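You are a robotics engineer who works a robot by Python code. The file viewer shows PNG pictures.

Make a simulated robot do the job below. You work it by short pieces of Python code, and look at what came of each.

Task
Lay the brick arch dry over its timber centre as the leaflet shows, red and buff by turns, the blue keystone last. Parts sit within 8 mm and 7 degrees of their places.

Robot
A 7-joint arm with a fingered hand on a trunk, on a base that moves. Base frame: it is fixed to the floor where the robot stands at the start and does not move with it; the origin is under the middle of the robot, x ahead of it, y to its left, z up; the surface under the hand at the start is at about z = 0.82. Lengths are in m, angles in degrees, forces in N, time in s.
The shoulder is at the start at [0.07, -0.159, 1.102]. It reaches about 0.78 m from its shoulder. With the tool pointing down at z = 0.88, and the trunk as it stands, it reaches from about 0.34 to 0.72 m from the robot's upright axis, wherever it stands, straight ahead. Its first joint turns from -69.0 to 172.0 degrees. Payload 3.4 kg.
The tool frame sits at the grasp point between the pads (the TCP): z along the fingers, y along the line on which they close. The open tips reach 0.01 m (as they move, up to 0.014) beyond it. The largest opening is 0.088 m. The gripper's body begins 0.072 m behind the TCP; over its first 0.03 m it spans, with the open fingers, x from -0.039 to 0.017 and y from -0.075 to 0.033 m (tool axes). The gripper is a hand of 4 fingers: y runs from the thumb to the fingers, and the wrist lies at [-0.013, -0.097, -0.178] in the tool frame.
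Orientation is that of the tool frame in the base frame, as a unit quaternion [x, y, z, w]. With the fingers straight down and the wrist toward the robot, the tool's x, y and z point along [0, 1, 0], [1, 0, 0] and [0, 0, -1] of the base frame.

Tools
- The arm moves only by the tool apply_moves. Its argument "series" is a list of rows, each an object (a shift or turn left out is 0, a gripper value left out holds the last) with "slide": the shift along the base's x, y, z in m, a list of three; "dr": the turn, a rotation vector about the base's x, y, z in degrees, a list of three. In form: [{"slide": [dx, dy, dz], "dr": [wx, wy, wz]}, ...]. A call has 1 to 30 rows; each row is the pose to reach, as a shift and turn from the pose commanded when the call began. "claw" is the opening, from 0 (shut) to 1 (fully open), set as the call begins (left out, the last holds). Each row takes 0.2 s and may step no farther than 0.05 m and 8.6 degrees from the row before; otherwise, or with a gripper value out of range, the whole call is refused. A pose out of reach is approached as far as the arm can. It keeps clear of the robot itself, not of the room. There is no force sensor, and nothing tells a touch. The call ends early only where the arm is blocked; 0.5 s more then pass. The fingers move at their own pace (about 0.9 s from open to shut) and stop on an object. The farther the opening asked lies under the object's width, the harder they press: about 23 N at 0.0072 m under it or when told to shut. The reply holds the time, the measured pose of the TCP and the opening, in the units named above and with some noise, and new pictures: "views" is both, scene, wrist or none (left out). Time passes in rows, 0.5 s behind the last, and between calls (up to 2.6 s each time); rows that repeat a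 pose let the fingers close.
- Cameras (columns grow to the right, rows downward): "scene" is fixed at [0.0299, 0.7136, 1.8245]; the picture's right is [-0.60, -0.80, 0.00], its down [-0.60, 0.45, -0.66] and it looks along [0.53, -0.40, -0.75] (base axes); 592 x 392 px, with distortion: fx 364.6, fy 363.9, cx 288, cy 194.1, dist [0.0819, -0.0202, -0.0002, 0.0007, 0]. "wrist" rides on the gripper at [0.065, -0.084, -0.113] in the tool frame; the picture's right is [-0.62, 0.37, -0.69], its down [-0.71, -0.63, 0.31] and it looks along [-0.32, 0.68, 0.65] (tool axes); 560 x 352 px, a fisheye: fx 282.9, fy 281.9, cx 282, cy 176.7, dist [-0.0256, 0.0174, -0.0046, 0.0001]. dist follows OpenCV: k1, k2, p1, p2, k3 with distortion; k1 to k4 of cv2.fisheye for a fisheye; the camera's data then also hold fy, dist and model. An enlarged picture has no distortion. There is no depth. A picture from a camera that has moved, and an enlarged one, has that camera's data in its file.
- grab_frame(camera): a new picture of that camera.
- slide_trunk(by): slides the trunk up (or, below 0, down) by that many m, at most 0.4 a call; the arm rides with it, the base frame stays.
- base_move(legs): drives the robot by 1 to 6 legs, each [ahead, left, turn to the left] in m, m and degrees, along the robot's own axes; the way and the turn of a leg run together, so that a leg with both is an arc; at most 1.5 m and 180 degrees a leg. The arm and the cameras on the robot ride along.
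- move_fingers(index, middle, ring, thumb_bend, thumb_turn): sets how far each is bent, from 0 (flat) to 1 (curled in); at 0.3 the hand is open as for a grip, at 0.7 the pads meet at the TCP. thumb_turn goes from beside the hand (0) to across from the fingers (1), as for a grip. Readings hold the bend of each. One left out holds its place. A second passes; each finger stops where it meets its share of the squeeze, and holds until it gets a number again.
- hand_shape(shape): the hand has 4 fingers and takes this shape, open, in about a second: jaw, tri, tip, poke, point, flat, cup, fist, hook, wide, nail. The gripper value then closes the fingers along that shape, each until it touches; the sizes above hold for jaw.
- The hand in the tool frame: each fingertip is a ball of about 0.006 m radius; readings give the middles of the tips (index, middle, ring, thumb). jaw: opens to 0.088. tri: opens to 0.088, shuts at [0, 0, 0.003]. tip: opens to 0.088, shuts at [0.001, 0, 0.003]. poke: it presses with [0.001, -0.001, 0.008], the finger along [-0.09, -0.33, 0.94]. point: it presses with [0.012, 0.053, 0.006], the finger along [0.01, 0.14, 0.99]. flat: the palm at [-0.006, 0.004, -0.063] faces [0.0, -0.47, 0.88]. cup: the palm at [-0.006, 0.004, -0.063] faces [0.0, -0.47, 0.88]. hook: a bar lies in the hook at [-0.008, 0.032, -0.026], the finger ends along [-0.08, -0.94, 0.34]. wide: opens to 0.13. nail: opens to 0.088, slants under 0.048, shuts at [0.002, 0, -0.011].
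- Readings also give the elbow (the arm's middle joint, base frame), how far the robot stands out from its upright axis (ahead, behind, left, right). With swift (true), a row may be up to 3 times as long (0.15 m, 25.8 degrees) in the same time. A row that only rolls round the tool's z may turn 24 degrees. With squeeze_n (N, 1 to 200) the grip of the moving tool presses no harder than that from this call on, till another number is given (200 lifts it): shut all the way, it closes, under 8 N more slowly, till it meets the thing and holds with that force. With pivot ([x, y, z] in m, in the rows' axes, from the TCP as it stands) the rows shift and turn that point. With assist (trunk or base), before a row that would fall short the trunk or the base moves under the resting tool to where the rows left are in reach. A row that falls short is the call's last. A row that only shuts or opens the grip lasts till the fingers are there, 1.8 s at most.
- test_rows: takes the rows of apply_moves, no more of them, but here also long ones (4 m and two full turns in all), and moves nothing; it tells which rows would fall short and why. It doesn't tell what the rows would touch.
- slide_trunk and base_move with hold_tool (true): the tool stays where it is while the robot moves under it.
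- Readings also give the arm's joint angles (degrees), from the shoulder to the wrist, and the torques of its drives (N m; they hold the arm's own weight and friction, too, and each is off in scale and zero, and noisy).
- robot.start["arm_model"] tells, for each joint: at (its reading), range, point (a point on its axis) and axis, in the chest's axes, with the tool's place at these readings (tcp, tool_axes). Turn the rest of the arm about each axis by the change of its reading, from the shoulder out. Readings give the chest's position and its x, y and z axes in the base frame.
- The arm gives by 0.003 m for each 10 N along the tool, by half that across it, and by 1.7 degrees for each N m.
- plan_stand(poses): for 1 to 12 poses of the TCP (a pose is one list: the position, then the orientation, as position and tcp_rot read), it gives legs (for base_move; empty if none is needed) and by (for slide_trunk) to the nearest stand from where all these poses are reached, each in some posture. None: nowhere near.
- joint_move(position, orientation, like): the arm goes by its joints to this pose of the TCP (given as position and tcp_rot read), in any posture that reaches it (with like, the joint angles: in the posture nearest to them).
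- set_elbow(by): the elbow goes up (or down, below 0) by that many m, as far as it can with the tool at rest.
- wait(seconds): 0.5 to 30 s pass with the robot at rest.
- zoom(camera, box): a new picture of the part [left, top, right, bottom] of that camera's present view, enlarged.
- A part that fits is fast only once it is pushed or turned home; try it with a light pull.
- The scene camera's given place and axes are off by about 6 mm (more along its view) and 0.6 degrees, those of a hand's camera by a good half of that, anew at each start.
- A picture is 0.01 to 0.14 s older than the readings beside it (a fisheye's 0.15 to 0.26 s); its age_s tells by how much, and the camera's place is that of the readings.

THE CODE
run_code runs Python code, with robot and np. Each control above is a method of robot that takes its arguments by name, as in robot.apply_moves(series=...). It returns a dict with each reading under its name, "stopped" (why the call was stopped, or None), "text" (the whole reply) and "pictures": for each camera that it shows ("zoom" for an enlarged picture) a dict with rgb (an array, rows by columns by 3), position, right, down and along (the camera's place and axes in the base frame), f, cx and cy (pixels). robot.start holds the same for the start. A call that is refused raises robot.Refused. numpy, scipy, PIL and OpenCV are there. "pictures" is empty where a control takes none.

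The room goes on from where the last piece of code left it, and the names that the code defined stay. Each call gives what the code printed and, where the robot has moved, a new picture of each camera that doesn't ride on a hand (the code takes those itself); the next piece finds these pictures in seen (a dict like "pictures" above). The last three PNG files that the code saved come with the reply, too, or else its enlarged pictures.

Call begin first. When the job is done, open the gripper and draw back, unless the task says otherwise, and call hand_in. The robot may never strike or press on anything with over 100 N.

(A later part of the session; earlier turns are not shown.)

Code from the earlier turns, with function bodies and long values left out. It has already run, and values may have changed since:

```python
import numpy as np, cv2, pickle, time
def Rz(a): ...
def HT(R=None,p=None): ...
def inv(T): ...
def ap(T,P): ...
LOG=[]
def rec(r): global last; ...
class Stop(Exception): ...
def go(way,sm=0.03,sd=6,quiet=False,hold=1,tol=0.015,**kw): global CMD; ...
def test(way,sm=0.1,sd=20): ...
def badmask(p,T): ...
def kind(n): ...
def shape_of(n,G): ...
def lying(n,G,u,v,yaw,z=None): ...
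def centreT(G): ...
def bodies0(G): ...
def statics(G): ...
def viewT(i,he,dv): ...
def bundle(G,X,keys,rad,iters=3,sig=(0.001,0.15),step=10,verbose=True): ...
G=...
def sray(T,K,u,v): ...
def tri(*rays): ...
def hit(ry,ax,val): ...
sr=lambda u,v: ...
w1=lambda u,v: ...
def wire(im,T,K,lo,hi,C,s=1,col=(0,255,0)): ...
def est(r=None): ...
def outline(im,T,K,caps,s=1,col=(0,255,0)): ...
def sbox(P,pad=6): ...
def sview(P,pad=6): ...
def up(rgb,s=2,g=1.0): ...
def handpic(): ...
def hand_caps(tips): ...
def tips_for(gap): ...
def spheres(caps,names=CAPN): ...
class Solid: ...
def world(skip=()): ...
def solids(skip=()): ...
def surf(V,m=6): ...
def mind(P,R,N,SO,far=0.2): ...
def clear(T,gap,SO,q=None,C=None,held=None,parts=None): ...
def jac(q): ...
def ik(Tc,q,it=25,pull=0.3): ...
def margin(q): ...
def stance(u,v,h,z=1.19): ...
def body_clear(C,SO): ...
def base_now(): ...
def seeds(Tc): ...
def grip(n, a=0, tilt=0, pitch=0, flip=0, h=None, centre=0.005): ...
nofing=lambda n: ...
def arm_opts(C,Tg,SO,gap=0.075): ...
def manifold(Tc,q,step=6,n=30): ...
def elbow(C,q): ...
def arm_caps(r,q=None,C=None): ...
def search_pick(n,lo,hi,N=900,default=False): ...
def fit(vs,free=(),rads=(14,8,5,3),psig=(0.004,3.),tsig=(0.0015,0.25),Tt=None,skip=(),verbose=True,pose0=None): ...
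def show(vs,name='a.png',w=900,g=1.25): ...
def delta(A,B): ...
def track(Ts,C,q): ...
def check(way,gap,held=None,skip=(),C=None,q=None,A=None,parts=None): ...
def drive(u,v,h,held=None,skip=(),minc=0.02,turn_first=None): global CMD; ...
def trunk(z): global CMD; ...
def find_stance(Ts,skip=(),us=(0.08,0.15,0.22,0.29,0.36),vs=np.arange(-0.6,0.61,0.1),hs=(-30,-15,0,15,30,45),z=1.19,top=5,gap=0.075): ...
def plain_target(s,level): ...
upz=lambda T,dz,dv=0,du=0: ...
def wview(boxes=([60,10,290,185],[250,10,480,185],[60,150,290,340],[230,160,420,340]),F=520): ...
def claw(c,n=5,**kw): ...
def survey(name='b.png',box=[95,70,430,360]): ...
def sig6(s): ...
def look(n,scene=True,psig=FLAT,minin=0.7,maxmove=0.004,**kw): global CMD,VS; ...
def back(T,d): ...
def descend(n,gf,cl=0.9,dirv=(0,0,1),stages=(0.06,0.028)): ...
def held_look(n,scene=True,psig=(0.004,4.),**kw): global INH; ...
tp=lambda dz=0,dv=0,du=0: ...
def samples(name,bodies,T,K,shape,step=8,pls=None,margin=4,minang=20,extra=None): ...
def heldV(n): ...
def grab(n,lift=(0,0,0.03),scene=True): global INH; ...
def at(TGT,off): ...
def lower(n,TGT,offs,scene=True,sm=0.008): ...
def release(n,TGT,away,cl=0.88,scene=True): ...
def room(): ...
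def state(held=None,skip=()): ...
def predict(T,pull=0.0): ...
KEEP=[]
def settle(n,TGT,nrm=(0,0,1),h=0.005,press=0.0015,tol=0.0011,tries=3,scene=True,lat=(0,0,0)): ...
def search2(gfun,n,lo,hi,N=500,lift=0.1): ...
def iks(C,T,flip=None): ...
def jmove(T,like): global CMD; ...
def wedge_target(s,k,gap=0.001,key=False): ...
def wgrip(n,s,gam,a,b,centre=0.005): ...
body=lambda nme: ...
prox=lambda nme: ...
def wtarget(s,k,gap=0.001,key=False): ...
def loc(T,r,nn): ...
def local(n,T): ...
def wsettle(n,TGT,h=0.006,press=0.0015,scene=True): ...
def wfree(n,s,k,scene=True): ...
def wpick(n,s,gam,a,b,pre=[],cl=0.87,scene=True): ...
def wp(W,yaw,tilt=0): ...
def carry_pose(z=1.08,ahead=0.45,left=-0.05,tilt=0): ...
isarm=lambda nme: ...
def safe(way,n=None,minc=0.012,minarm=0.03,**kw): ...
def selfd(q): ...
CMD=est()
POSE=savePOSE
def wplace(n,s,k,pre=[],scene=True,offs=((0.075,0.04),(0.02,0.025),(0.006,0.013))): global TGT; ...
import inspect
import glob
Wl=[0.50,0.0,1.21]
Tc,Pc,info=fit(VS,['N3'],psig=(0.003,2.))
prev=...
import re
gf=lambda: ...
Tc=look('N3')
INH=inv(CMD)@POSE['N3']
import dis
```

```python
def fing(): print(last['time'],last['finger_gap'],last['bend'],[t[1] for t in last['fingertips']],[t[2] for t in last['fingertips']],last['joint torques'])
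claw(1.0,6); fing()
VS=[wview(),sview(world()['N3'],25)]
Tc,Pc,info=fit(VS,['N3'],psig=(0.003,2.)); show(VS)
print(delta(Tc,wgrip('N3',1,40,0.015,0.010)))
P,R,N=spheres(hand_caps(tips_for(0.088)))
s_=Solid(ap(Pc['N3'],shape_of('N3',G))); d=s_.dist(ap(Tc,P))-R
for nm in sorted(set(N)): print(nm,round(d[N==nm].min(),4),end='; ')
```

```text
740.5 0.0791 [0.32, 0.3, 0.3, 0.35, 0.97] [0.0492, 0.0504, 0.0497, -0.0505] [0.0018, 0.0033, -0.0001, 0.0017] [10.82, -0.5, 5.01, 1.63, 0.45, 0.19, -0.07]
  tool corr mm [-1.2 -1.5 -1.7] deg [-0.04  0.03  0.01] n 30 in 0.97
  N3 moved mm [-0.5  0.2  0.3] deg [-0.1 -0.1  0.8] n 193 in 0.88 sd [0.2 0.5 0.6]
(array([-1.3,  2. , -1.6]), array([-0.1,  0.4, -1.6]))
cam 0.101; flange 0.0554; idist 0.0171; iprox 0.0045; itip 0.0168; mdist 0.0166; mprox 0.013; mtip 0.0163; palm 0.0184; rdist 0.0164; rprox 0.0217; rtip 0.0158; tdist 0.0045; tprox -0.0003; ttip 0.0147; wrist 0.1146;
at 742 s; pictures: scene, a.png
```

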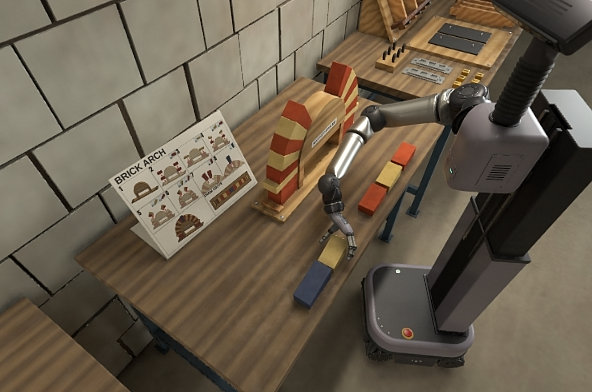

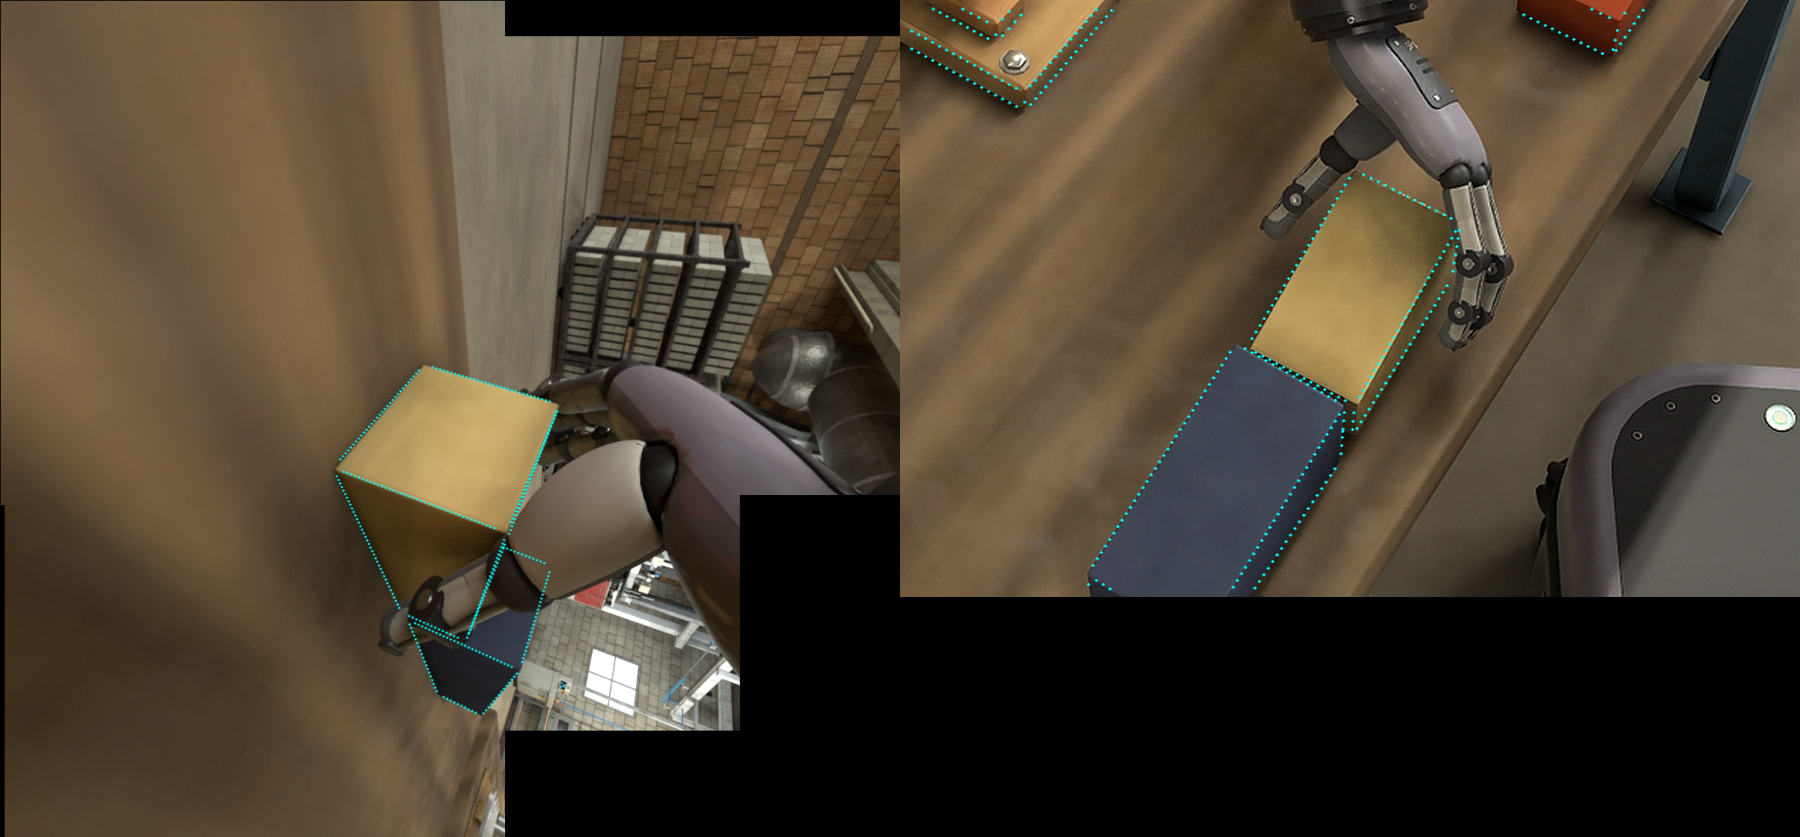

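```python
CMD=Tc.copy(); POSE['N3']=HT(Rz(np.degrees(np.arctan2(Pc['N3'][1,0],Pc['N3'][0,0]))-np.degrees(np.arctan2(POSE['N3'][1,0],POSE['N3'][0,0])))@POSE['N3'][:3,:3],[*Pc['N3'][:2,3],POSE['N3'][2,3]])
go(upz(back(CMD,0.025),0.02),sm=0.006,quiet=True); fing()
go(upz(CMD,0.02),sm=0.01,quiet=True,claw=0.87,hold=4); fing()
Tc=look('N3')
def knuck(H,n,gap=0.052):
    P,R,N=spheres(hand_caps(tips_for(gap)))
    d=Solid(ap(H,shape_of(n,G))).dist(P)-R
    return {nm:round(1e3*d[N==nm].min(),1) for nm in ('tprox','iprox','mprox','rprox','palm','tdist')}
seenn={}
for vs,Ps,n,T in KEEP:
    H=inv(T)@Ps[n]
    if np.linalg.norm(H[:3,3])<0.025: seenn[n]=H
for n,H in seenn.items():
    print(n,'gam',round(np.degrees(np.arcsin(-H[2,1])),1),'a,b',(1e3*inv(H)[1:3,3]).round(1),{k:float(v) for k,v in knuck(H,n).items()})
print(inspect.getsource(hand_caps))
```

```text
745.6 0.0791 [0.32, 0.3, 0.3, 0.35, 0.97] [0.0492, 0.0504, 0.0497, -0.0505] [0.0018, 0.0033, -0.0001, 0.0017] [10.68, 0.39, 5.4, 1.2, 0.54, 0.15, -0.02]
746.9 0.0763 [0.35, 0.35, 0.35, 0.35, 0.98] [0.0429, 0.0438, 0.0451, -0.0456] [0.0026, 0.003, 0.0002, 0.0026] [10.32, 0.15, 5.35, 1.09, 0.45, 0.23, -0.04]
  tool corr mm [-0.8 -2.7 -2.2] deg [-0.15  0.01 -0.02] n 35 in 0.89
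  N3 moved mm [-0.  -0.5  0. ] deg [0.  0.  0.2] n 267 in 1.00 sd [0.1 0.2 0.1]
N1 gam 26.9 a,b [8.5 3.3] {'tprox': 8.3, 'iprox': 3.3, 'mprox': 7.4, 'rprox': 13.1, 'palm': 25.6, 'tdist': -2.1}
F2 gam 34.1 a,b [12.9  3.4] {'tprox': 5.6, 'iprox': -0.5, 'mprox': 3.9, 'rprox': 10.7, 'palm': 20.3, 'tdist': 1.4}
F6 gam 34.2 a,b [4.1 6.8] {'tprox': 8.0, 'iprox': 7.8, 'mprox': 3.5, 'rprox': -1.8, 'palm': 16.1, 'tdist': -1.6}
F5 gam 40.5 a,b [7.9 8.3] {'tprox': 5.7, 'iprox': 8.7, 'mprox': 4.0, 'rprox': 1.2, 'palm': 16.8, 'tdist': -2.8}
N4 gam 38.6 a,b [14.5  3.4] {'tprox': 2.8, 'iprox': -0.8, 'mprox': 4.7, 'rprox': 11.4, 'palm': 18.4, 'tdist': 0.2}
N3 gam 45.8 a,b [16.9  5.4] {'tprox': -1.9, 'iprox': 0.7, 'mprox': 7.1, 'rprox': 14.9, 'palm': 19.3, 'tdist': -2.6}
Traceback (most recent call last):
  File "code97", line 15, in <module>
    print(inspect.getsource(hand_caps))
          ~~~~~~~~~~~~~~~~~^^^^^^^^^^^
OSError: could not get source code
at 747 s; pictures: scene, 1654_zoom.png, 1655_zoom.png, 1656_zoom.png
```

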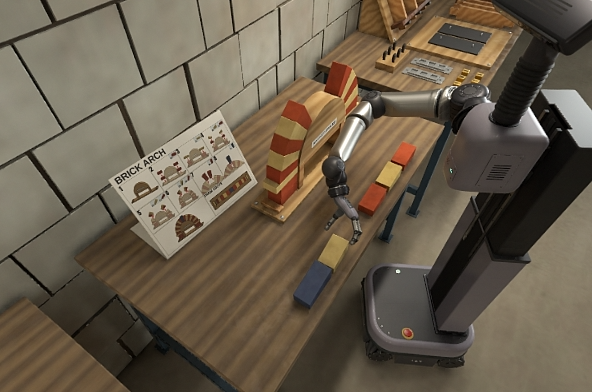

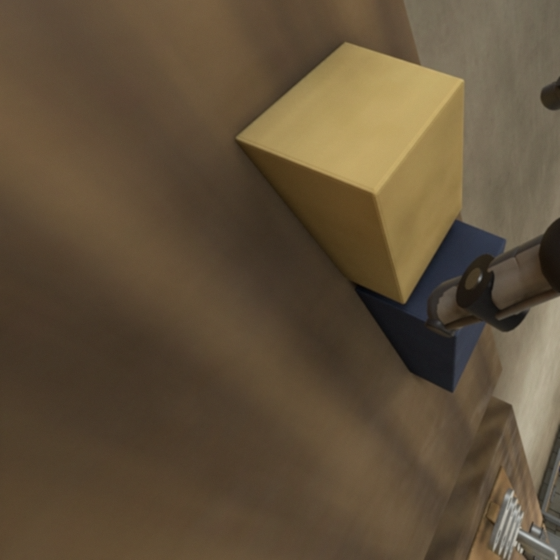

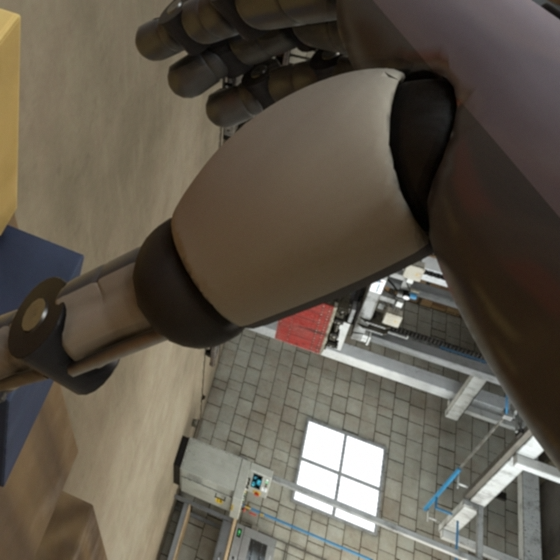

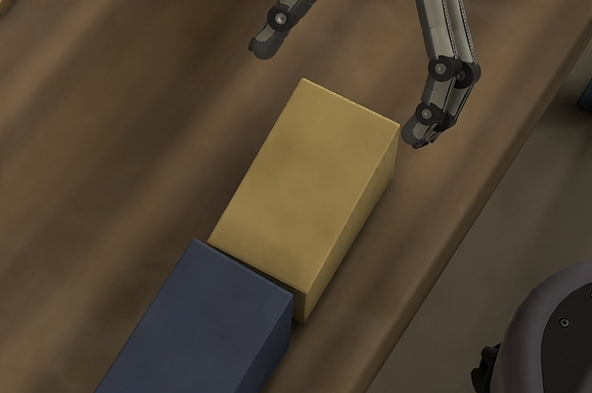

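```python
HC={g:spheres(hand_caps(tips_for(g))) for g in (0.054,0.077)}
def ev(n,s,k,gam,a,b,laid,key=False):
    Tg=wgrip(n,s,gam,a,b); H=inv(Tg)@POSE[n]; V=shape_of(n,G)
    P,R,N=HC[0.054]; d=Solid(ap(H,V)).dist(P)-R
    kn={nm:float(d[N==nm].min()) for nm in ('tprox','iprox','mprox','rprox')}
    tips=ap(inv(H),[[0.005,0,0.003],[-0.009,0,0.003],[-0.023,0,0],[0,0,0.003]]); tips[:,0]=0
    so=Solid(V*[10,1,1]); edge=-so.dist(tips).max()
    T=wedge_target(s,k,0.0005,key)@inv(H)
    pl=min(mind(ap(T,HC[g][0]),HC[g][1],HC[g][2],laid) for g in HC)
    pk=mind(ap(Tg,HC[0.077][0]),HC[0.077][1],HC[0.077][2],{'table':SOT})
    return dict(kn={k_:round(v*1e3,1) for k_,v in kn.items()},edge=round(float(edge)*1e3,1),place=pl,pick=pk[0])
SOT=solids()['table']
plan=[('N3',1,5),('N6',-1,5),('N7',-1,6),('N5',1,6)]
base_so={k:v for k,v in solids().items() if k in ('centre','N4','F2','F5','F6')}
print(list(base_so))
laid=dict(base_so)
for n,s,k in plan:
    res=[]
    for gam in (26,30,34,38,42,46,50,55,60):
        for a in (0.008,0.012,0.016,0.020,0.024):
            for b in (0.0,0.003,0.006,0.009):
                e=ev(n,s,k,gam,a,b,laid)
                if e['kn']['tprox']>=3.5 and min(e['kn'].values())>=-0.5 and e['edge']>=6 and e['pick']>0.006:
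                    res.append((min(e['place'][0],0.02)-0.4*a,gam,a,b,e))
    res.sort(key=lambda r:-r[0]); print(n,s,k)
    for r in res[:6]: print('  ',r[1:])
    laid[n]=Solid(ap(wedge_target(s,k,0.0005),shape_of(n,G)))
```

```text
['centre', 'N4', 'F2', 'F5', 'F6']
N3 1 5
   (26, 0.012, 0.006, {'kn': {'tprox': 4.6, 'iprox': 2.7, 'mprox': 7.3, 'rprox': 13.3}, 'edge': 6.0, 'place': (0.0174, 'itip', 'N4'), 'pick': 0.0161})
   (26, 0.016, 0.006, {'kn': {'tprox': 4.2, 'iprox': 2.4, 'mprox': 7.1, 'rprox': 13.0}, 'edge': 6.4, 'place': (0.0178, 'itip', 'N4'), 'pick': 0.0165})
   (26, 0.02, 0.006, {'kn': {'tprox': 3.8, 'iprox': 2.2, 'mprox': 7.0, 'rprox': 12.7}, 'edge': 6.8, 'place': (0.0183, 'itip', 'N4'), 'pick': 0.0169})
   (26, 0.024, 0.006, {'kn': {'tprox': 3.8, 'iprox': 2.8, 'mprox': 6.8, 'rprox': 12.4}, 'edge': 7.2, 'place': (0.0187, 'itip', 'N4'), 'pick': 0.0173})
   (55, 0.024, 0.0, {'kn': {'tprox': 4.7, 'iprox': 5.3, 'mprox': 2.7, 'rprox': 5.6}, 'edge': 7.7, 'place': (0.0107, 'itip', 'N4'), 'pick': 0.0084})
N6 -1 5
   (26, 0.008, 0.009, {'kn': {'tprox': 14.6, 'iprox': 11.8, 'mprox': 6.7, 'rprox': 1.5}, 'edge': 9.9, 'place': (0.0176, 'rtip', 'F5'), 'pick': 0.0161})
   (30, 0.008, 0.009, {'kn': {'tprox': 12.9, 'iprox': 11.4, 'mprox': 6.0, 'rprox': -0.0}, 'edge': 9.2, 'place': (0.0167, 'rtip', 'F5'), 'pick': 0.0151})
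   (26, 0.012, 0.009, {'kn': {'tprox': 14.2, 'iprox': 11.5, 'mprox': 6.5, 'rprox': 1.4}, 'edge': 10.3, 'place': (0.018, 'rtip', 'F5'), 'pick': 0.0165})
   (30, 0.012, 0.009, {'kn': {'tprox': 12.5, 'iprox': 11.1, 'mprox': 5.8, 'rprox': 0.8}, 'edge': 9.6, 'place': (0.0171, 'rtip', 'F5'), 'pick': 0.0155})
   (26, 0.016, 0.009, {'kn': {'tprox': 13.8, 'iprox': 11.2, 'mprox': 6.3, 'rprox': 2.0}, 'edge': 10.7, 'place': (0.0184, 'rtip', 'F5'), 'pick': 0.0169})
   (26, 0.008, 0.006, {'kn': {'tprox': 11.7, 'iprox': 9.8, 'mprox': 5.4, 'rprox': 0.0}, 'edge': 12.8, 'place': (0.0147, 'rtip', 'F5'), 'pick': 0.0131})
N7 -1 6
   (26, 0.008, 0.009, {'kn': {'tprox': 14.6, 'iprox': 11.8, 'mprox': 6.7, 'rprox': 1.5}, 'edge': 9.9, 'place': (0.0156, 'rtip', 'N6'), 'pick': 0.0161})
   (30, 0.008, 0.009, {'kn': {'tprox': 12.9, 'iprox': 11.4, 'mprox': 6.0, 'rprox': -0.0}, 'edge': 9.2, 'place': (0.0146, 'rtip', 'N6'), 'pick': 0.0151})
   (26, 0.012, 0.009, {'kn': {'tprox': 14.2, 'iprox': 11.5, 'mprox': 6.5, 'rprox': 1.4}, 'edge': 10.3, 'place': (0.016, 'rtip', 'N6'), 'pick': 0.0165})
   (30, 0.012, 0.009, {'kn': {'tprox': 12.5, 'iprox': 11.1, 'mprox': 5.8, 'rprox': 0.8}, 'edge': 9.6, 'place': (0.015, 'rtip', 'N6'), 'pick': 0.0155})
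   (26, 0.016, 0.009, {'kn': {'tprox': 13.8, 'iprox': 11.2, 'mprox': 6.3, 'rprox': 2.0}, 'edge': 10.7, 'place': (0.0164, 'rtip', 'N6'), 'pick': 0.0169})
   (26, 0.008, 0.006, {'kn': {'tprox': 11.7, 'iprox': 9.8, 'mprox': 5.4, 'rprox': 0.0}, 'edge': 12.8, 'place': (0.0127, 'rtip', 'N6'), 'pick': 0.0131})
N5 1 6
   (55, 0.024, 0.0, {'kn': {'tprox': 4.7, 'iprox': 5.3, 'mprox': 2.7, 'rprox': 5.6}, 'edge': 7.7, 'place': (0.0089, 'itip', 'N3'), 'pick': 0.0084})
   (26, 0.024, 0.006, {'kn': {'tprox': 3.8, 'iprox': 2.8, 'mprox': 6.8, 'rprox': 12.4}, 'edge': 7.2, 'place': (-0.0055, 'palm', 'N7'), 'pick': 0.0173})
   (26, 0.02, 0.006, {'kn': {'tprox': 3.8, 'iprox': 2.2, 'mprox': 7.0, 'rprox': 12.7}, 'edge': 6.8, 'place': (-0.0088, 'palm', 'N7'), 'pick': 0.0169})
   (26, 0.016, 0.006, {'kn': {'tprox': 4.2, 'iprox': 2.4, 'mprox': 7.1, 'rprox': 13.0}, 'edge': 6.4, 'place': (-0.0118, 'palm', 'N7'), 'pick': 0.0165})
   (26, 0.012, 0.006, {'kn': {'tprox': 4.6, 'iprox': 2.7, 'mprox': 7.3, 'rprox': 13.3}, 'edge': 6.0, 'place': (-0.0137, 'palm', 'N7'), 'pick': 0.0161})
at 747 s; pictures: none, as the robot has not moved
```

```python
def edge_of(H,n):
    V=shape_of(n,G); tips=ap(inv(H),[[0.005,0,0.003],[-0.009,0,0.003],[-0.023,0,0],[0,0,0.003]]); tips[:,0]=0
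    return (-Solid(V*[10,1,1]).dist(tips)*1e3).round(1)
for n,H in seenn.items(): print(n,edge_of(H,n))
laid=dict(base_so)
for n,s,k in plan:
    if s>0:
        print(n)
        for gam in (26,30,34,38,42,46,50,55,60,65):
            res=[]
            for a in np.arange(0.008,0.0301,0.002):
                for b in np.arange(-0.002,0.0121,0.002):
                    e=ev(n,s,k,gam,a,b,laid)
                    if e['kn']['tprox']>=3.0 and min(e['kn'].values())>=-0.5 and e['edge']>=4.0 and e['pick']>0.006 and e['place'][0]>0.007:
                        res.append((round(a,3),round(b,3),e))
            if res: print('  ',gam,res[0])
    laid[n]=Solid(ap(wedge_target(s,k,0.0005),shape_of(n,G)))
```

```text
N1 [21.4 17.   6.8 21.8]
F2 [21.5 16.2  4.9 22. ]
F6 [14.5 22.  18.1 17.8]
F5 [12.7 22.9 17.8 16.4]
N4 [21.5 15.7  3.7 22. ]
N3 [23.4 13.   0.1 20. ]
N3
   26 (np.float64(0.008), np.float64(0.004), {'kn': {'tprox': 3.1, 'iprox': 1.9, 'mprox': 6.7, 'rprox': 12.2}, 'edge': 7.5, 'place': (0.0151, 'itip', 'N4'), 'pick': 0.0137})
   30 (np.float64(0.022), np.float64(0.008), {'kn': {'tprox': 3.8, 'iprox': 2.7, 'mprox': 7.3, 'rprox': 14.0}, 'edge': 4.1, 'place': (0.02, 'itip', 'N4'), 'pick': 0.0186})
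   34 (np.float64(0.028), np.float64(0.006), {'kn': {'tprox': 3.9, 'iprox': 5.4, 'mprox': 5.5, 'rprox': 11.9}, 'edge': 5.8, 'place': (0.0182, 'itip', 'N4'), 'pick': 0.0167})
   38 (np.float64(0.028), np.float64(0.004), {'kn': {'tprox': 3.1, 'iprox': 5.8, 'mprox': 3.8, 'rprox': 10.3}, 'edge': 6.9, 'place': (0.0159, 'itip', 'N4'), 'pick': 0.0143})
   42 (np.float64(0.028), np.float64(-0.002), {'kn': {'tprox': 3.7, 'iprox': 6.3, 'mprox': 1.8, 'rprox': 6.6}, 'edge': 12.1, 'place': (0.0099, 'itip', 'N4'), 'pick': 0.0079})
   46 (np.float64(0.026), np.float64(-0.002), {'kn': {'tprox': 3.5, 'iprox': 5.7, 'mprox': 1.8, 'rprox': 6.2}, 'edge': 11.2, 'place': (0.0094, 'itip', 'N4'), 'pick': 0.0073})
   50 (np.float64(0.024), np.float64(-0.002), {'kn': {'tprox': 3.1, 'iprox': 5.1, 'mprox': 1.8, 'rprox': 5.6}, 'edge': 10.4, 'place': (0.009, 'itip', 'N4'), 'pick': 0.0068})
   55 (np.float64(0.024), np.float64(-0.002), {'kn': {'tprox': 4.7, 'iprox': 5.3, 'mprox': 2.7, 'rprox': 4.3}, 'edge': 9.7, 'place': (0.0088, 'itip', 'N4'), 'pick': 0.0064})
   60 (np.float64(0.022), np.float64(0.002), {'kn': {'tprox': 4.1, 'iprox': 4.7, 'mprox': 2.6, 'rprox': 5.5}, 'edge': 5.0, 'place': (0.0123, 'itip', 'N4'), 'pick': 0.0067})
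N5
   34 (np.float64(0.028), np.float64(0.006), {'kn': {'tprox': 3.9, 'iprox': 5.4, 'mprox': 5.5, 'rprox': 11.9}, 'edge': 5.8, 'place': (0.0083, 'palm', 'N7'), 'pick': 0.0167})
   38 (np.float64(0.028), np.float64(0.004), {'kn': {'tprox': 3.1, 'iprox': 5.8, 'mprox': 3.8, 'rprox': 10.3}, 'edge': 6.9, 'place': (0.014, 'itip', 'N3'), 'pick': 0.0143})
   42 (np.float64(0.028), np.float64(-0.002), {'kn': {'tprox': 3.7, 'iprox': 6.3, 'mprox': 1.8, 'rprox': 6.6}, 'edge': 12.1, 'place': (0.008, 'itip', 'N3'), 'pick': 0.0079})
   46 (np.float64(0.026), np.float64(-0.002), {'kn': {'tprox': 3.5, 'iprox': 5.7, 'mprox': 1.8, 'rprox': 6.2}, 'edge': 11.2, 'place': (0.0076, 'itip', 'N3'), 'pick': 0.0073})
   50 (np.float64(0.024), np.float64(-0.002), {'kn': {'tprox': 3.1, 'iprox': 5.1, 'mprox': 1.8, 'rprox': 5.6}, 'edge': 10.4, 'place': (0.0072, 'itip', 'N3'), 'pick': 0.0067})
   55 (np.float64(0.024), np.float64(0.0), {'kn': {'tprox': 4.7, 'iprox': 5.3, 'mprox': 2.7, 'rprox': 5.6}, 'edge': 7.7, 'place': (0.0089, 'itip', 'N3'), 'pick': 0.0084})
   60 (np.float64(0.022), np.float64(0.002), {'kn': {'tprox': 4.1, 'iprox': 4.7, 'mprox': 2.6, 'rprox': 5.5}, 'edge': 4.9, 'place': (0.0105, 'itip', 'N3'), 'pick': 0.0067})
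at 747 s; pictures: none, as the robot has not moved
```

```python
plan=[('N3',1,5),('N6',-1,5),('N5',1,6),('N7',-1,6),('N2',-1,7)]
laid=dict(base_so)
for n,s,k in plan:
    print(n)
    for gam in ((22,26,30) if s>0 else (26,30,34,38,42,46,50,55,60)):
        res=[]
        for a in np.arange(0.008,0.0401,0.002):
            for b in np.arange(-0.002,0.0121,0.002):
                e=ev(n,s,k,gam,a,b,laid,key=k==7)
                if e['kn']['tprox']>=3.5 and min(e['kn'].values())>=-0.5 and e['edge']>=5.0 and e['pick']>0.008 and e['place'][0]>(0.009 if k<7 else 0.003):
                    res.append((round(a,3),round(b,3),e))
            if len(res)>0: break
        if res: print('  ',gam,res[-1])
    laid[n]=Solid(ap(wedge_target(s,k,0.0005,k==7),shape_of(n,G)))
```

```text
N3
   22 (np.float64(0.008), np.float64(0.006), {'kn': {'tprox': 7.1, 'iprox': 3.8, 'mprox': 7.8, 'rprox': 13.6}, 'edge': 6.6, 'place': (0.0175, 'itip', 'N4'), 'pick': 0.0162})
   26 (np.float64(0.008), np.float64(0.006), {'kn': {'tprox': 5.0, 'iprox': 2.9, 'mprox': 7.4, 'rprox': 13.6}, 'edge': 5.5, 'place': (0.017, 'itip', 'N4'), 'pick': 0.0157})
   30 (np.float64(0.028), np.float64(0.006), {'kn': {'tprox': 4.1, 'iprox': 4.5, 'mprox': 6.1, 'rprox': 12.0}, 'edge': 6.7, 'place': (0.0186, 'itip', 'N4'), 'pick': 0.0172})
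N6
   26 (np.float64(0.008), np.float64(0.012), {'kn': {'tprox': 17.5, 'iprox': 14.0, 'mprox': 7.9, 'rprox': 3.0}, 'edge': 6.9, 'place': (0.0206, 'rtip', 'F5'), 'pick': 0.0191})
   30 (np.float64(0.008), np.float64(0.012), {'kn': {'tprox': 15.8, 'iprox': 13.6, 'mprox': 7.3, 'rprox': 1.6}, 'edge': 6.2, 'place': (0.0197, 'rtip', 'F5'), 'pick': 0.018})
   34 (np.float64(0.008), np.float64(0.012), {'kn': {'tprox': 13.9, 'iprox': 13.1, 'mprox': 6.6, 'rprox': 0.0}, 'edge': 5.6, 'place': (0.0188, 'rtip', 'F5'), 'pick': 0.017})
   38 (np.float64(0.01), np.float64(0.012), {'kn': {'tprox': 11.6, 'iprox': 12.3, 'mprox': 5.7, 'rprox': 0.3}, 'edge': 5.1, 'place': (0.0181, 'rtip', 'F5'), 'pick': 0.0163})
   42 (np.float64(0.008), np.float64(0.01), {'kn': {'tprox': 7.6, 'iprox': 10.5, 'mprox': 3.7, 'rprox': -0.2}, 'edge': 6.3, 'place': (0.0152, 'rtip', 'F5'), 'pick': 0.0132})
   46 (np.float64(0.008), np.float64(0.01), {'kn': {'tprox': 5.3, 'iprox': 9.8, 'mprox': 2.4, 'rprox': 0.1}, 'edge': 5.8, 'place': (0.0145, 'rtip', 'F5'), 'pick': 0.0124})
   50 (np.float64(0.024), np.float64(0.01), {'kn': {'tprox': 4.2, 'iprox': 8.0, 'mprox': 3.6, 'rprox': 7.3}, 'edge': 6.9, 'place': (0.0155, 'rtip', 'F5'), 'pick': 0.0133})
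   55 (np.float64(0.026), np.float64(0.01), {'kn': {'tprox': 4.8, 'iprox': 6.5, 'mprox': 4.9, 'rprox': 8.0}, 'edge': 6.5, 'place': (0.015, 'rtip', 'F5'), 'pick': 0.0127})
   60 (np.float64(0.026), np.float64(0.01), {'kn': {'tprox': 4.9, 'iprox': 5.1, 'mprox': 5.2, 'rprox': 7.7}, 'edge': 5.9, 'place': (0.0145, 'rtip', 'F5'), 'pick': 0.012})
N5
   22 (np.float64(0.008), np.float64(0.006), {'kn': {'tprox': 7.1, 'iprox': 3.8, 'mprox': 7.8, 'rprox': 13.6}, 'edge': 6.6, 'place': (0.0156, 'itip', 'N3'), 'pick': 0.0162})
   26 (np.float64(0.008), np.float64(0.006), {'kn': {'tprox': 5.0, 'iprox': 2.9, 'mprox': 7.4, 'rprox': 13.6}, 'edge': 5.5, 'place': (0.0151, 'itip', 'N3'), 'pick': 0.0156})
   30 (np.float64(0.028), np.float64(0.006), {'kn': {'tprox': 4.1, 'iprox': 4.5, 'mprox': 6.1, 'rprox': 12.0}, 'edge': 6.7, 'place': (0.0167, 'itip', 'N3'), 'pick': 0.0172})
N7
   26 (np.float64(0.026), np.float64(0.002), {'kn': {'tprox': 6.0, 'iprox': 7.0, 'mprox': 3.0, 'rprox': 7.0}, 'edge': 9.8, 'place': (0.0093, 'palm', 'N5'), 'pick': 0.011})
   30 (np.float64(0.02), np.float64(0.002), {'kn': {'tprox': 4.9, 'iprox': 6.9, 'mprox': 2.3, 'rprox': 4.2}, 'edge': 16.5, 'place': (0.0091, 'rtip', 'N6'), 'pick': 0.0094})
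   34 (np.float64(0.016), np.float64(0.006), {'kn': {'tprox': 7.2, 'iprox': 8.6, 'mprox': 3.5, 'rprox': 2.7}, 'edge': 12.4, 'place': (0.0093, 'palm', 'N5'), 'pick': 0.0119})
   38 (np.float64(0.01), np.float64(0.006), {'kn': {'tprox': 5.8, 'iprox': 8.5, 'mprox': 2.7, 'rprox': 0.3}, 'edge': 11.1, 'place': (0.01, 'palm', 'N5'), 'pick': 0.0104})
   42 (np.float64(0.008), np.float64(0.01), {'kn': {'tprox': 7.6, 'iprox': 10.5, 'mprox': 3.7, 'rprox': -0.2}, 'edge': 6.3, 'place': (0.0108, 'palm', 'N5'), 'pick': 0.0132})
   46 (np.float64(0.008), np.float64(0.01), {'kn': {'tprox': 5.3, 'iprox': 9.8, 'mprox': 2.4, 'rprox': 0.1}, 'edge': 5.8, 'place': (0.0125, 'rtip', 'N6'), 'pick': 0.0124})
   50 (np.float64(0.024), np.float64(0.01), {'kn': {'tprox': 4.2, 'iprox': 8.0, 'mprox': 3.6, 'rprox': 7.3}, 'edge': 6.9, 'place': (0.0135, 'rtip', 'N6'), 'pick': 0.0133})
   55 (np.float64(0.026), np.float64(0.01), {'kn': {'tprox': 4.8, 'iprox': 6.5, 'mprox': 4.9, 'rprox': 8.0}, 'edge': 6.5, 'place': (0.013, 'rtip', 'N6'), 'pick': 0.0127})
   60 (np.float64(0.026), np.float64(0.01), {'kn': {'tprox': 4.9, 'iprox': 5.1, 'mprox': 5.2, 'rprox': 7.7}, 'edge': 5.9, 'place': (0.0125, 'rtip', 'N6'), 'pick': 0.012})
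N2
   26 (np.float64(0.04), np.float64(0.002), {'kn': {'tprox': 3.7, 'iprox': 5.7, 'mprox': 2.6, 'rprox': 9.4}, 'edge': 5.6, 'place': (0.0037, 'tdist', 'N5'), 'pick': 0.0135})
   30 (np.float64(0.04), np.float64(0.004), {'kn': {'tprox': 4.2, 'iprox': 6.4, 'mprox': 3.2, 'rprox': 9.8}, 'edge': 6.3, 'place': (0.0038, 'tdist', 'N5'), 'pick': 0.0144})
   34 (np.float64(0.04), np.float64(0.006), {'kn': {'tprox': 5.1, 'iprox': 7.0, 'mprox': 3.8, 'rprox': 10.2}, 'edge': 7.0, 'place': (0.0037, 'tdist', 'N5'), 'pick': 0.0154})
   38 (np.float64(0.038), np.float64(0.006), {'kn': {'tprox': 3.6, 'iprox': 6.5, 'mprox': 3.6, 'rprox': 9.2}, 'edge': 9.9, 'place': (0.0036, 'tdist', 'N5'), 'pick': 0.0142})
   42 (np.float64(0.038), np.float64(0.008), {'kn': {'tprox': 4.5, 'iprox': 7.0, 'mprox': 4.3, 'rprox': 9.4}, 'edge': 10.8, 'place': (0.0033, 'idist', 'N5'), 'pick': 0.0154})
   46 (np.float64(0.038), np.float64(0.008), {'kn': {'tprox': 4.1, 'iprox': 6.3, 'mprox': 5.0, 'rprox': 9.4}, 'edge': 11.7, 'place': (0.0034, 'idist', 'N5'), 'pick': 0.0145})
   50 (np.float64(0.038), np.float64(0.008), {'kn': {'tprox': 4.1, 'iprox': 5.2, 'mprox': 5.3, 'rprox': 9.4}, 'edge': 11.3, 'place': (0.0036, 'idist', 'N5'), 'pick': 0.0138})
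   55 (np.float64(0.038), np.float64(0.008), {'kn': {'tprox': 4.7, 'iprox': 4.2, 'mprox': 5.7, 'rprox': 9.2}, 'edge': 10.7, 'place': (0.0038, 'idist', 'N5'), 'pick': 0.013})
   60 (np.float64(0.036), np.float64(0.008), {'kn': {'tprox': 4.0, 'iprox': 3.3, 'mprox': 5.3, 'rprox': 7.8}, 'edge': 9.9, 'place': (0.0039, 'idist', 'N5'), 'pick': 0.012})
at 747 s; pictures: none, as the robot has not moved
```

```python
print(ev('N3',1,5,24,0.010,0.005,base_so))
wpick('N3',1,24,0.010,0.005)
fing(); print(knuck(INH,'N3'),edge_of(INH,'N3'))
show(VS)
```

```text
{'kn': {'tprox': 4.9, 'iprox': 2.9, 'mprox': 7.1, 'rprox': 12.7}, 'edge': 7.3, 'place': (0.0165, 'itip', 'N4'), 'pick': 0.0152}
 path min (0.0433, 'itip', 'N3') arm (0.0707, 'upper', 'centre') q [80.0, 14.7, 87.1, 80.5, -58.4, -63.2, -106.3]
 descent [((0.0151, 'itip', 'table'), 34, np.float64(0.0))]
  tool corr mm [-1.  -2.9  0.2] deg [ 0.    0.04 -0.02] n 46 in 0.96
  N3 moved mm [-0. -0. -0.] deg [-0.   0.   0.1] n 263 in 1.00 sd [0.1 0.2 0.1]
 stage 0.07 off (array([0. , 0.7, 0.8]), array([-0., -0., -0.]))
  tool corr mm [-1.5 -2.6 -0. ] deg [-0.05  0.08 -0.03] n 46 in 0.98
  N3 moved mm [ 0. -0. -0.] deg [-0.  -0.  -0.1] n 241 in 1.00 sd [0.1 0.3 0.1]
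 stage 0.036 off (array([ 0.3, -2.4,  0.9]), array([-0.1, -0. ,  0.1]))
  tool corr mm [-1.9 -2.6 -0.8] deg [-0.06  0.02 -0.  ] n 58 in 1.00
  N3 moved mm [ 0. -0.  0.] deg [0.  0.  0.1] n 211 in 0.99 sd [0.2 0.3 0.1]
 at grip, off (array([ 0.2,  1.2, -0.7]), array([-0.1, -0.1, -0. ]))
  tool corr mm [-0.8  0.3 -1.5] deg [-0.16  0.04  0.13] n 69 in 1.00
  N3 moved mm [-0.7 -0.2 -1.4] deg [-1.4  0.7 -1.1] n 220 in 0.96 sd [0.2 0.4 0.5]
  in-hand change (tool axes) (array([ 0.3, -0.1, -0.3]), array([-0.1,  1.2,  1.5])) gap 0.0451
756.5 0.0451 [0.46, 0.46, 0.46, 0.55, 0.99] [0.032, 0.0329, 0.0323, -0.0297] [0.0029, 0.0028, 0.0, 0.0032] [13.2, -0.74, 6.68, 1.1, 0.94, 0.28, -0.15]
{'tprox': np.float64(4.2), 'iprox': np.float64(1.1), 'mprox': np.float64(6.0), 'rprox': np.float64(11.5), 'palm': np.float64(20.7), 'tdist': np.float64(-1.7)} [19.8 18.6  7.7 21.9]
at 757 s; pictures: scene, a.png
```

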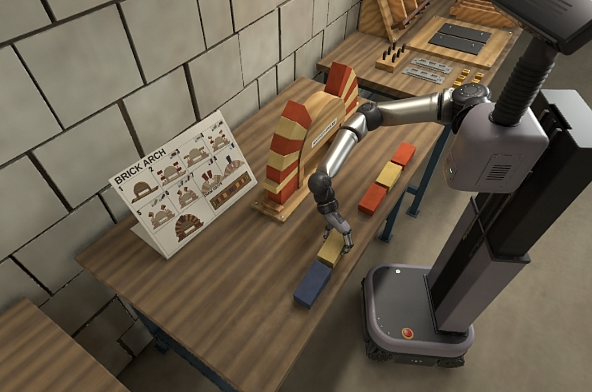

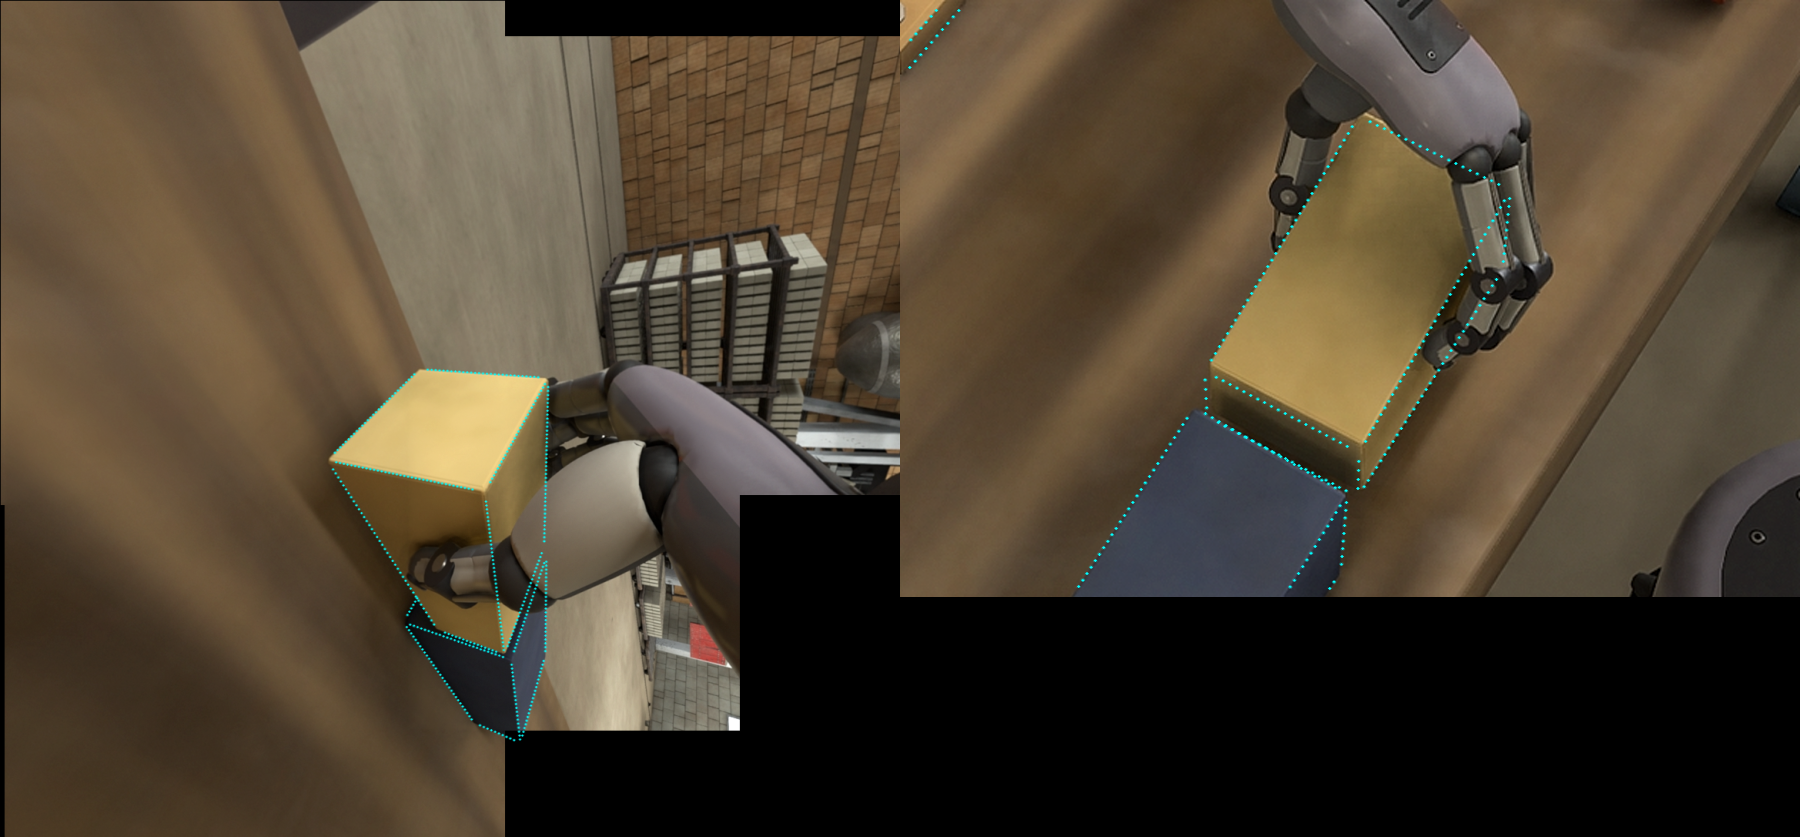

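```python
n='N3'; gam=24
safe([upz(CMD,0.09,0,-0.02)]+[wp(Wl,y,t) for y,t in ((145,-gam),(100,-18),(55,-10))]+[carry_pose(1.15,0.44,-0.05)],n)
held_look(n); show(VS)
TGT=wtarget(1,5)
Ts=[at(TGT,loc(TGT,0.075,0.04)+[-0.12,0,0]),at(TGT,loc(TGT,0.075,0.04)),at(TGT,[0,0,0]),back(at(TGT,[0,0,0]),0.055)]
for r in find_stance(Ts,skip=[n],us=(0.12,0.17,0.22),vs=np.arange(-0.3,0.21,0.07),hs=(-30,-15,0,15)): print(r)
```

```text
path min (0.0149, 'held', 'N2') arm (0.0854, 'upper', 'centre') q [135.0, 44.4, 70.4, 124.1, -93.1, -75.3, 78.6]
  tool corr mm [-0.4 -0.3 -0. ] deg [0.23 0.03 0.12] n 417 in 0.92
  N3 moved mm [-0.  -0.4 -1.8] deg [1.3 0.7 0.6] n 231 in 0.96 sd [0.2 0.3 0.3]
  in-hand change (tool axes) (array([-0.3,  0.3,  1.7]), array([ 0.1,  1.3, -0.4])) gap 0.0444
(49.1, (0.17, 0.05, -15), [[119, 57, 88, 95, -62, -63, 36], [114, 32, 85, 57, -55, -64, 20], [108, 38, 80, 69, -57, -52, 21], [111, 36, 83, 59, -54, -61, 16]])
(46.2, (0.12, 0.05, 0), [[120, 70, 89, 92, -68, -69, 36], [115, 44, 85, 51, -60, -68, 18], [109, 52, 80, 65, -60, -55, 19], [112, 49, 83, 54, -58, -64, 14]])
(45.6, (0.12, -0.02, 0), [[120, 64, 89, 98, -73, -65, 48], [115, 42, 85, 61, -65, -63, 29], [109, 48, 80, 72, -67, -51, 32], [113, 47, 83, 64, -64, -59, 26]])
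(45.0, (0.22, 0.12, -15), [[120, 69, 89, 97, -59, -70, 28], [116, 45, 85, 64, -54, -68, 15], [110, 51, 80, 76, -55, -56, 15], [113, 49, 83, 65, -52, -65, 10]])
(43.2, (0.17, -0.02, -15), [[120, 51, 89, 101, -68, -59, 49], [115, 29, 85, 64, -60, -59, 31], [109, 33, 81, 76, -65, -48, 34], [112, 33, 83, 68, -60, -55, 28]])
at 766 s; pictures: scene, a.png
```

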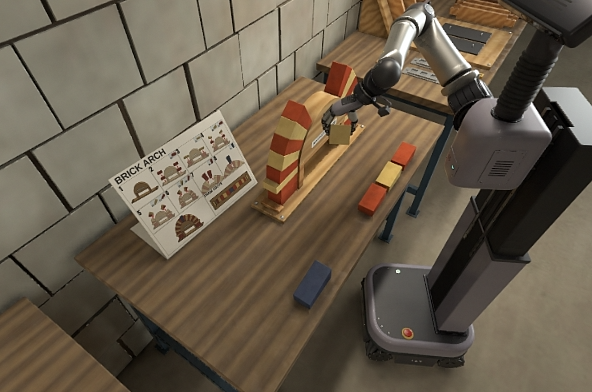

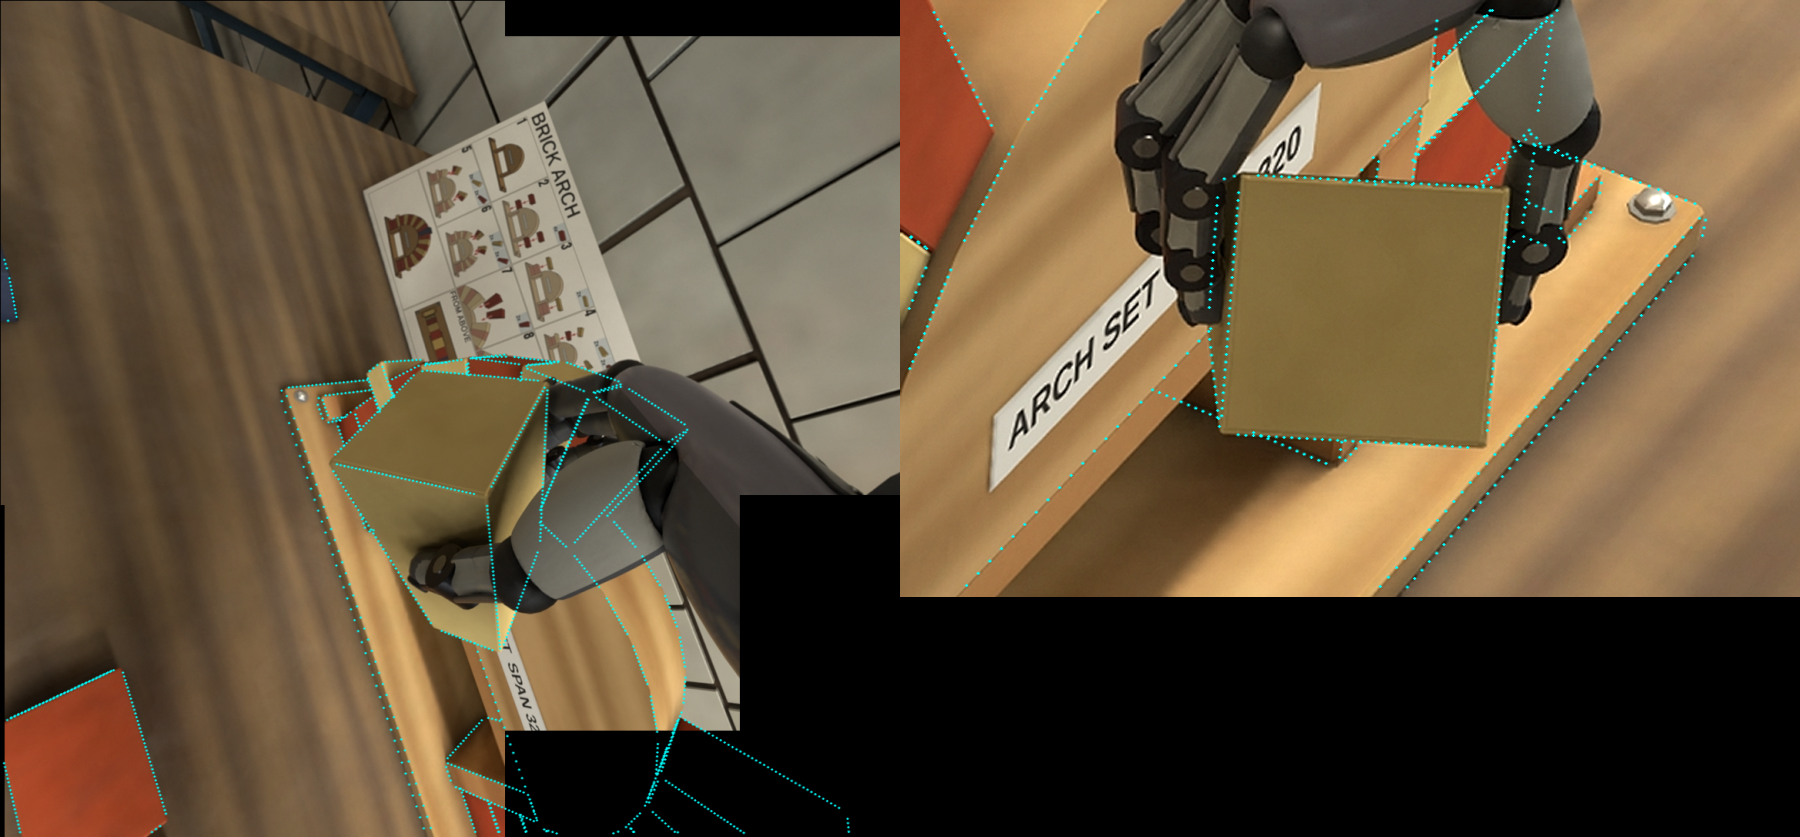

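```python
def wplace(n,s,k,pre=[],scene=True,offs=((0.075,0.04),(0.02,0.025),(0.006,0.013)),gap=-0.0007):
    global TGT
    TGT=wtarget(s,k,gap)
    way=pre+[at(TGT,loc(TGT,*offs[0])+[-0.12,0,0]),at(TGT,loc(TGT,*offs[0]))]
    tx=test(way+[at(TGT,loc(TGT,-0.005,-0.01))])['text']
    if not tx.startswith('every'): print(tx); raise Stop('reach')
    safe(way,n,minc=0.015); held_look(n,scene); print(local(n,TGT))
    safe([at(TGT,loc(TGT,*offs[1]))],n,minc=0.008,sm=0.015)
    held_look(n,scene,psig=(0.001,1.)); print(local(n,TGT))
    lower(n,TGT,[loc(TGT,*offs[2])],scene)
    wsettle(n,TGT,scene=scene)
drive(0.18,0.03,-15,heldV(n),[n])
wplace(n,1,5,offs=((0.07,0.03),(0.022,0.02),(0.008,0.012)))
show(VS)
```

```text
base [  0.18     0.0292 -13.9   ] sweep (0.0743, 'rprox', 'F2')
 path min (0.038, 'held', 'N4') arm (0.1998, 'fore', 'F5') q [116.7, 37.2, 81.3, 69.9, -57.4, -57.7, 27.6]
  tool corr mm [ 2.4 -1.7  0.5] deg [0.19 0.23 0.02] n 638 in 0.87
  N3 moved mm [ 1.9 -2.7  0.7] deg [ 0.2 -0.2  0.2] n 237 in 0.98 sd [0.2 0.3 0.3]
  in-hand change (tool axes) (array([-0.7, -0.5, -0.8]), array([-0.2,  0. , -0.4])) gap 0.0441
('u,rad,tan mm', array([-1.1, 69.1, 31.6]), 'deg', array([0.3, 0.2, 0.4]))
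 path min (0.0217, 'held', 'centre') arm (0.158, 'fore', 'F5') q [112.3, 39.7, 80.3, 73.3, -59.2, -53.3, 26.5]
  tool corr mm [ 2.1 -1.5 -0. ] deg [0.13 0.05 0.02] n 691 in 0.92
  N3 moved mm [ 2. -1. -0.] deg [ 0.3  0.1 -0.5] n 228 in 0.97 sd [0.2 0.2 0.2]
  in-hand change (tool axes) (array([ 0.4, -0.1,  0.2]), array([-0.3,  0.1,  0.4])) gap 0.0441
('u,rad,tan mm', array([ 3.4, 22.4, 19.2]), 'deg', array([ 0.2, -0.3, -0.1]))
  in-hand change (tool axes) (array([-0. , -0.3, -0.1]), array([-0.1, -0. , -0.1])) gap 0.0441
 at [-0.     -0.0077  0.0122] brick off (array([-1.3, -0.7,  1.7]), array([-0.3, -0.3, -0.4])) tq [13.68, -0.49, 6.95, -1.66, 0.5]
  in-hand change (tool axes) (array([-0.4,  0.2, -0.3]), array([ 0.2, -0.1, -0.5])) gap 0.0445
 at [-0.     -0.0047  0.0041] brick off (array([ 1. , -0.1, -1. ]), array([ 0.1, -0. ,  0.6])) tq [13.94, -0.49, 7.18, -1.77, 0.5]
  in-hand change (tool axes) (array([-0. , -0.2,  0.1]), array([-0.4, -0. , -0.3])) gap 0.0444
 at [-0.     -0.0047  0.0041] brick off (array([-0. ,  0.1, -0.9]), array([-0.4, -0.2,  0.1])) tq [14.38, -0.77, 7.02, -2.16, 0.51]
  in-hand change (tool axes) (array([0.3, 0.5, 0.4]), array([0.5, 0.5, 0.8])) gap 0.0446
 seated ('u,rad,tan mm', array([-1. , -0.2,  0. ]), 'deg', array([ 0.1, -0. , -0.7])) tq [13.1, -1.47, 7.33, -1.36, 0.67]
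at 781 s; pictures: scene, a.png
```

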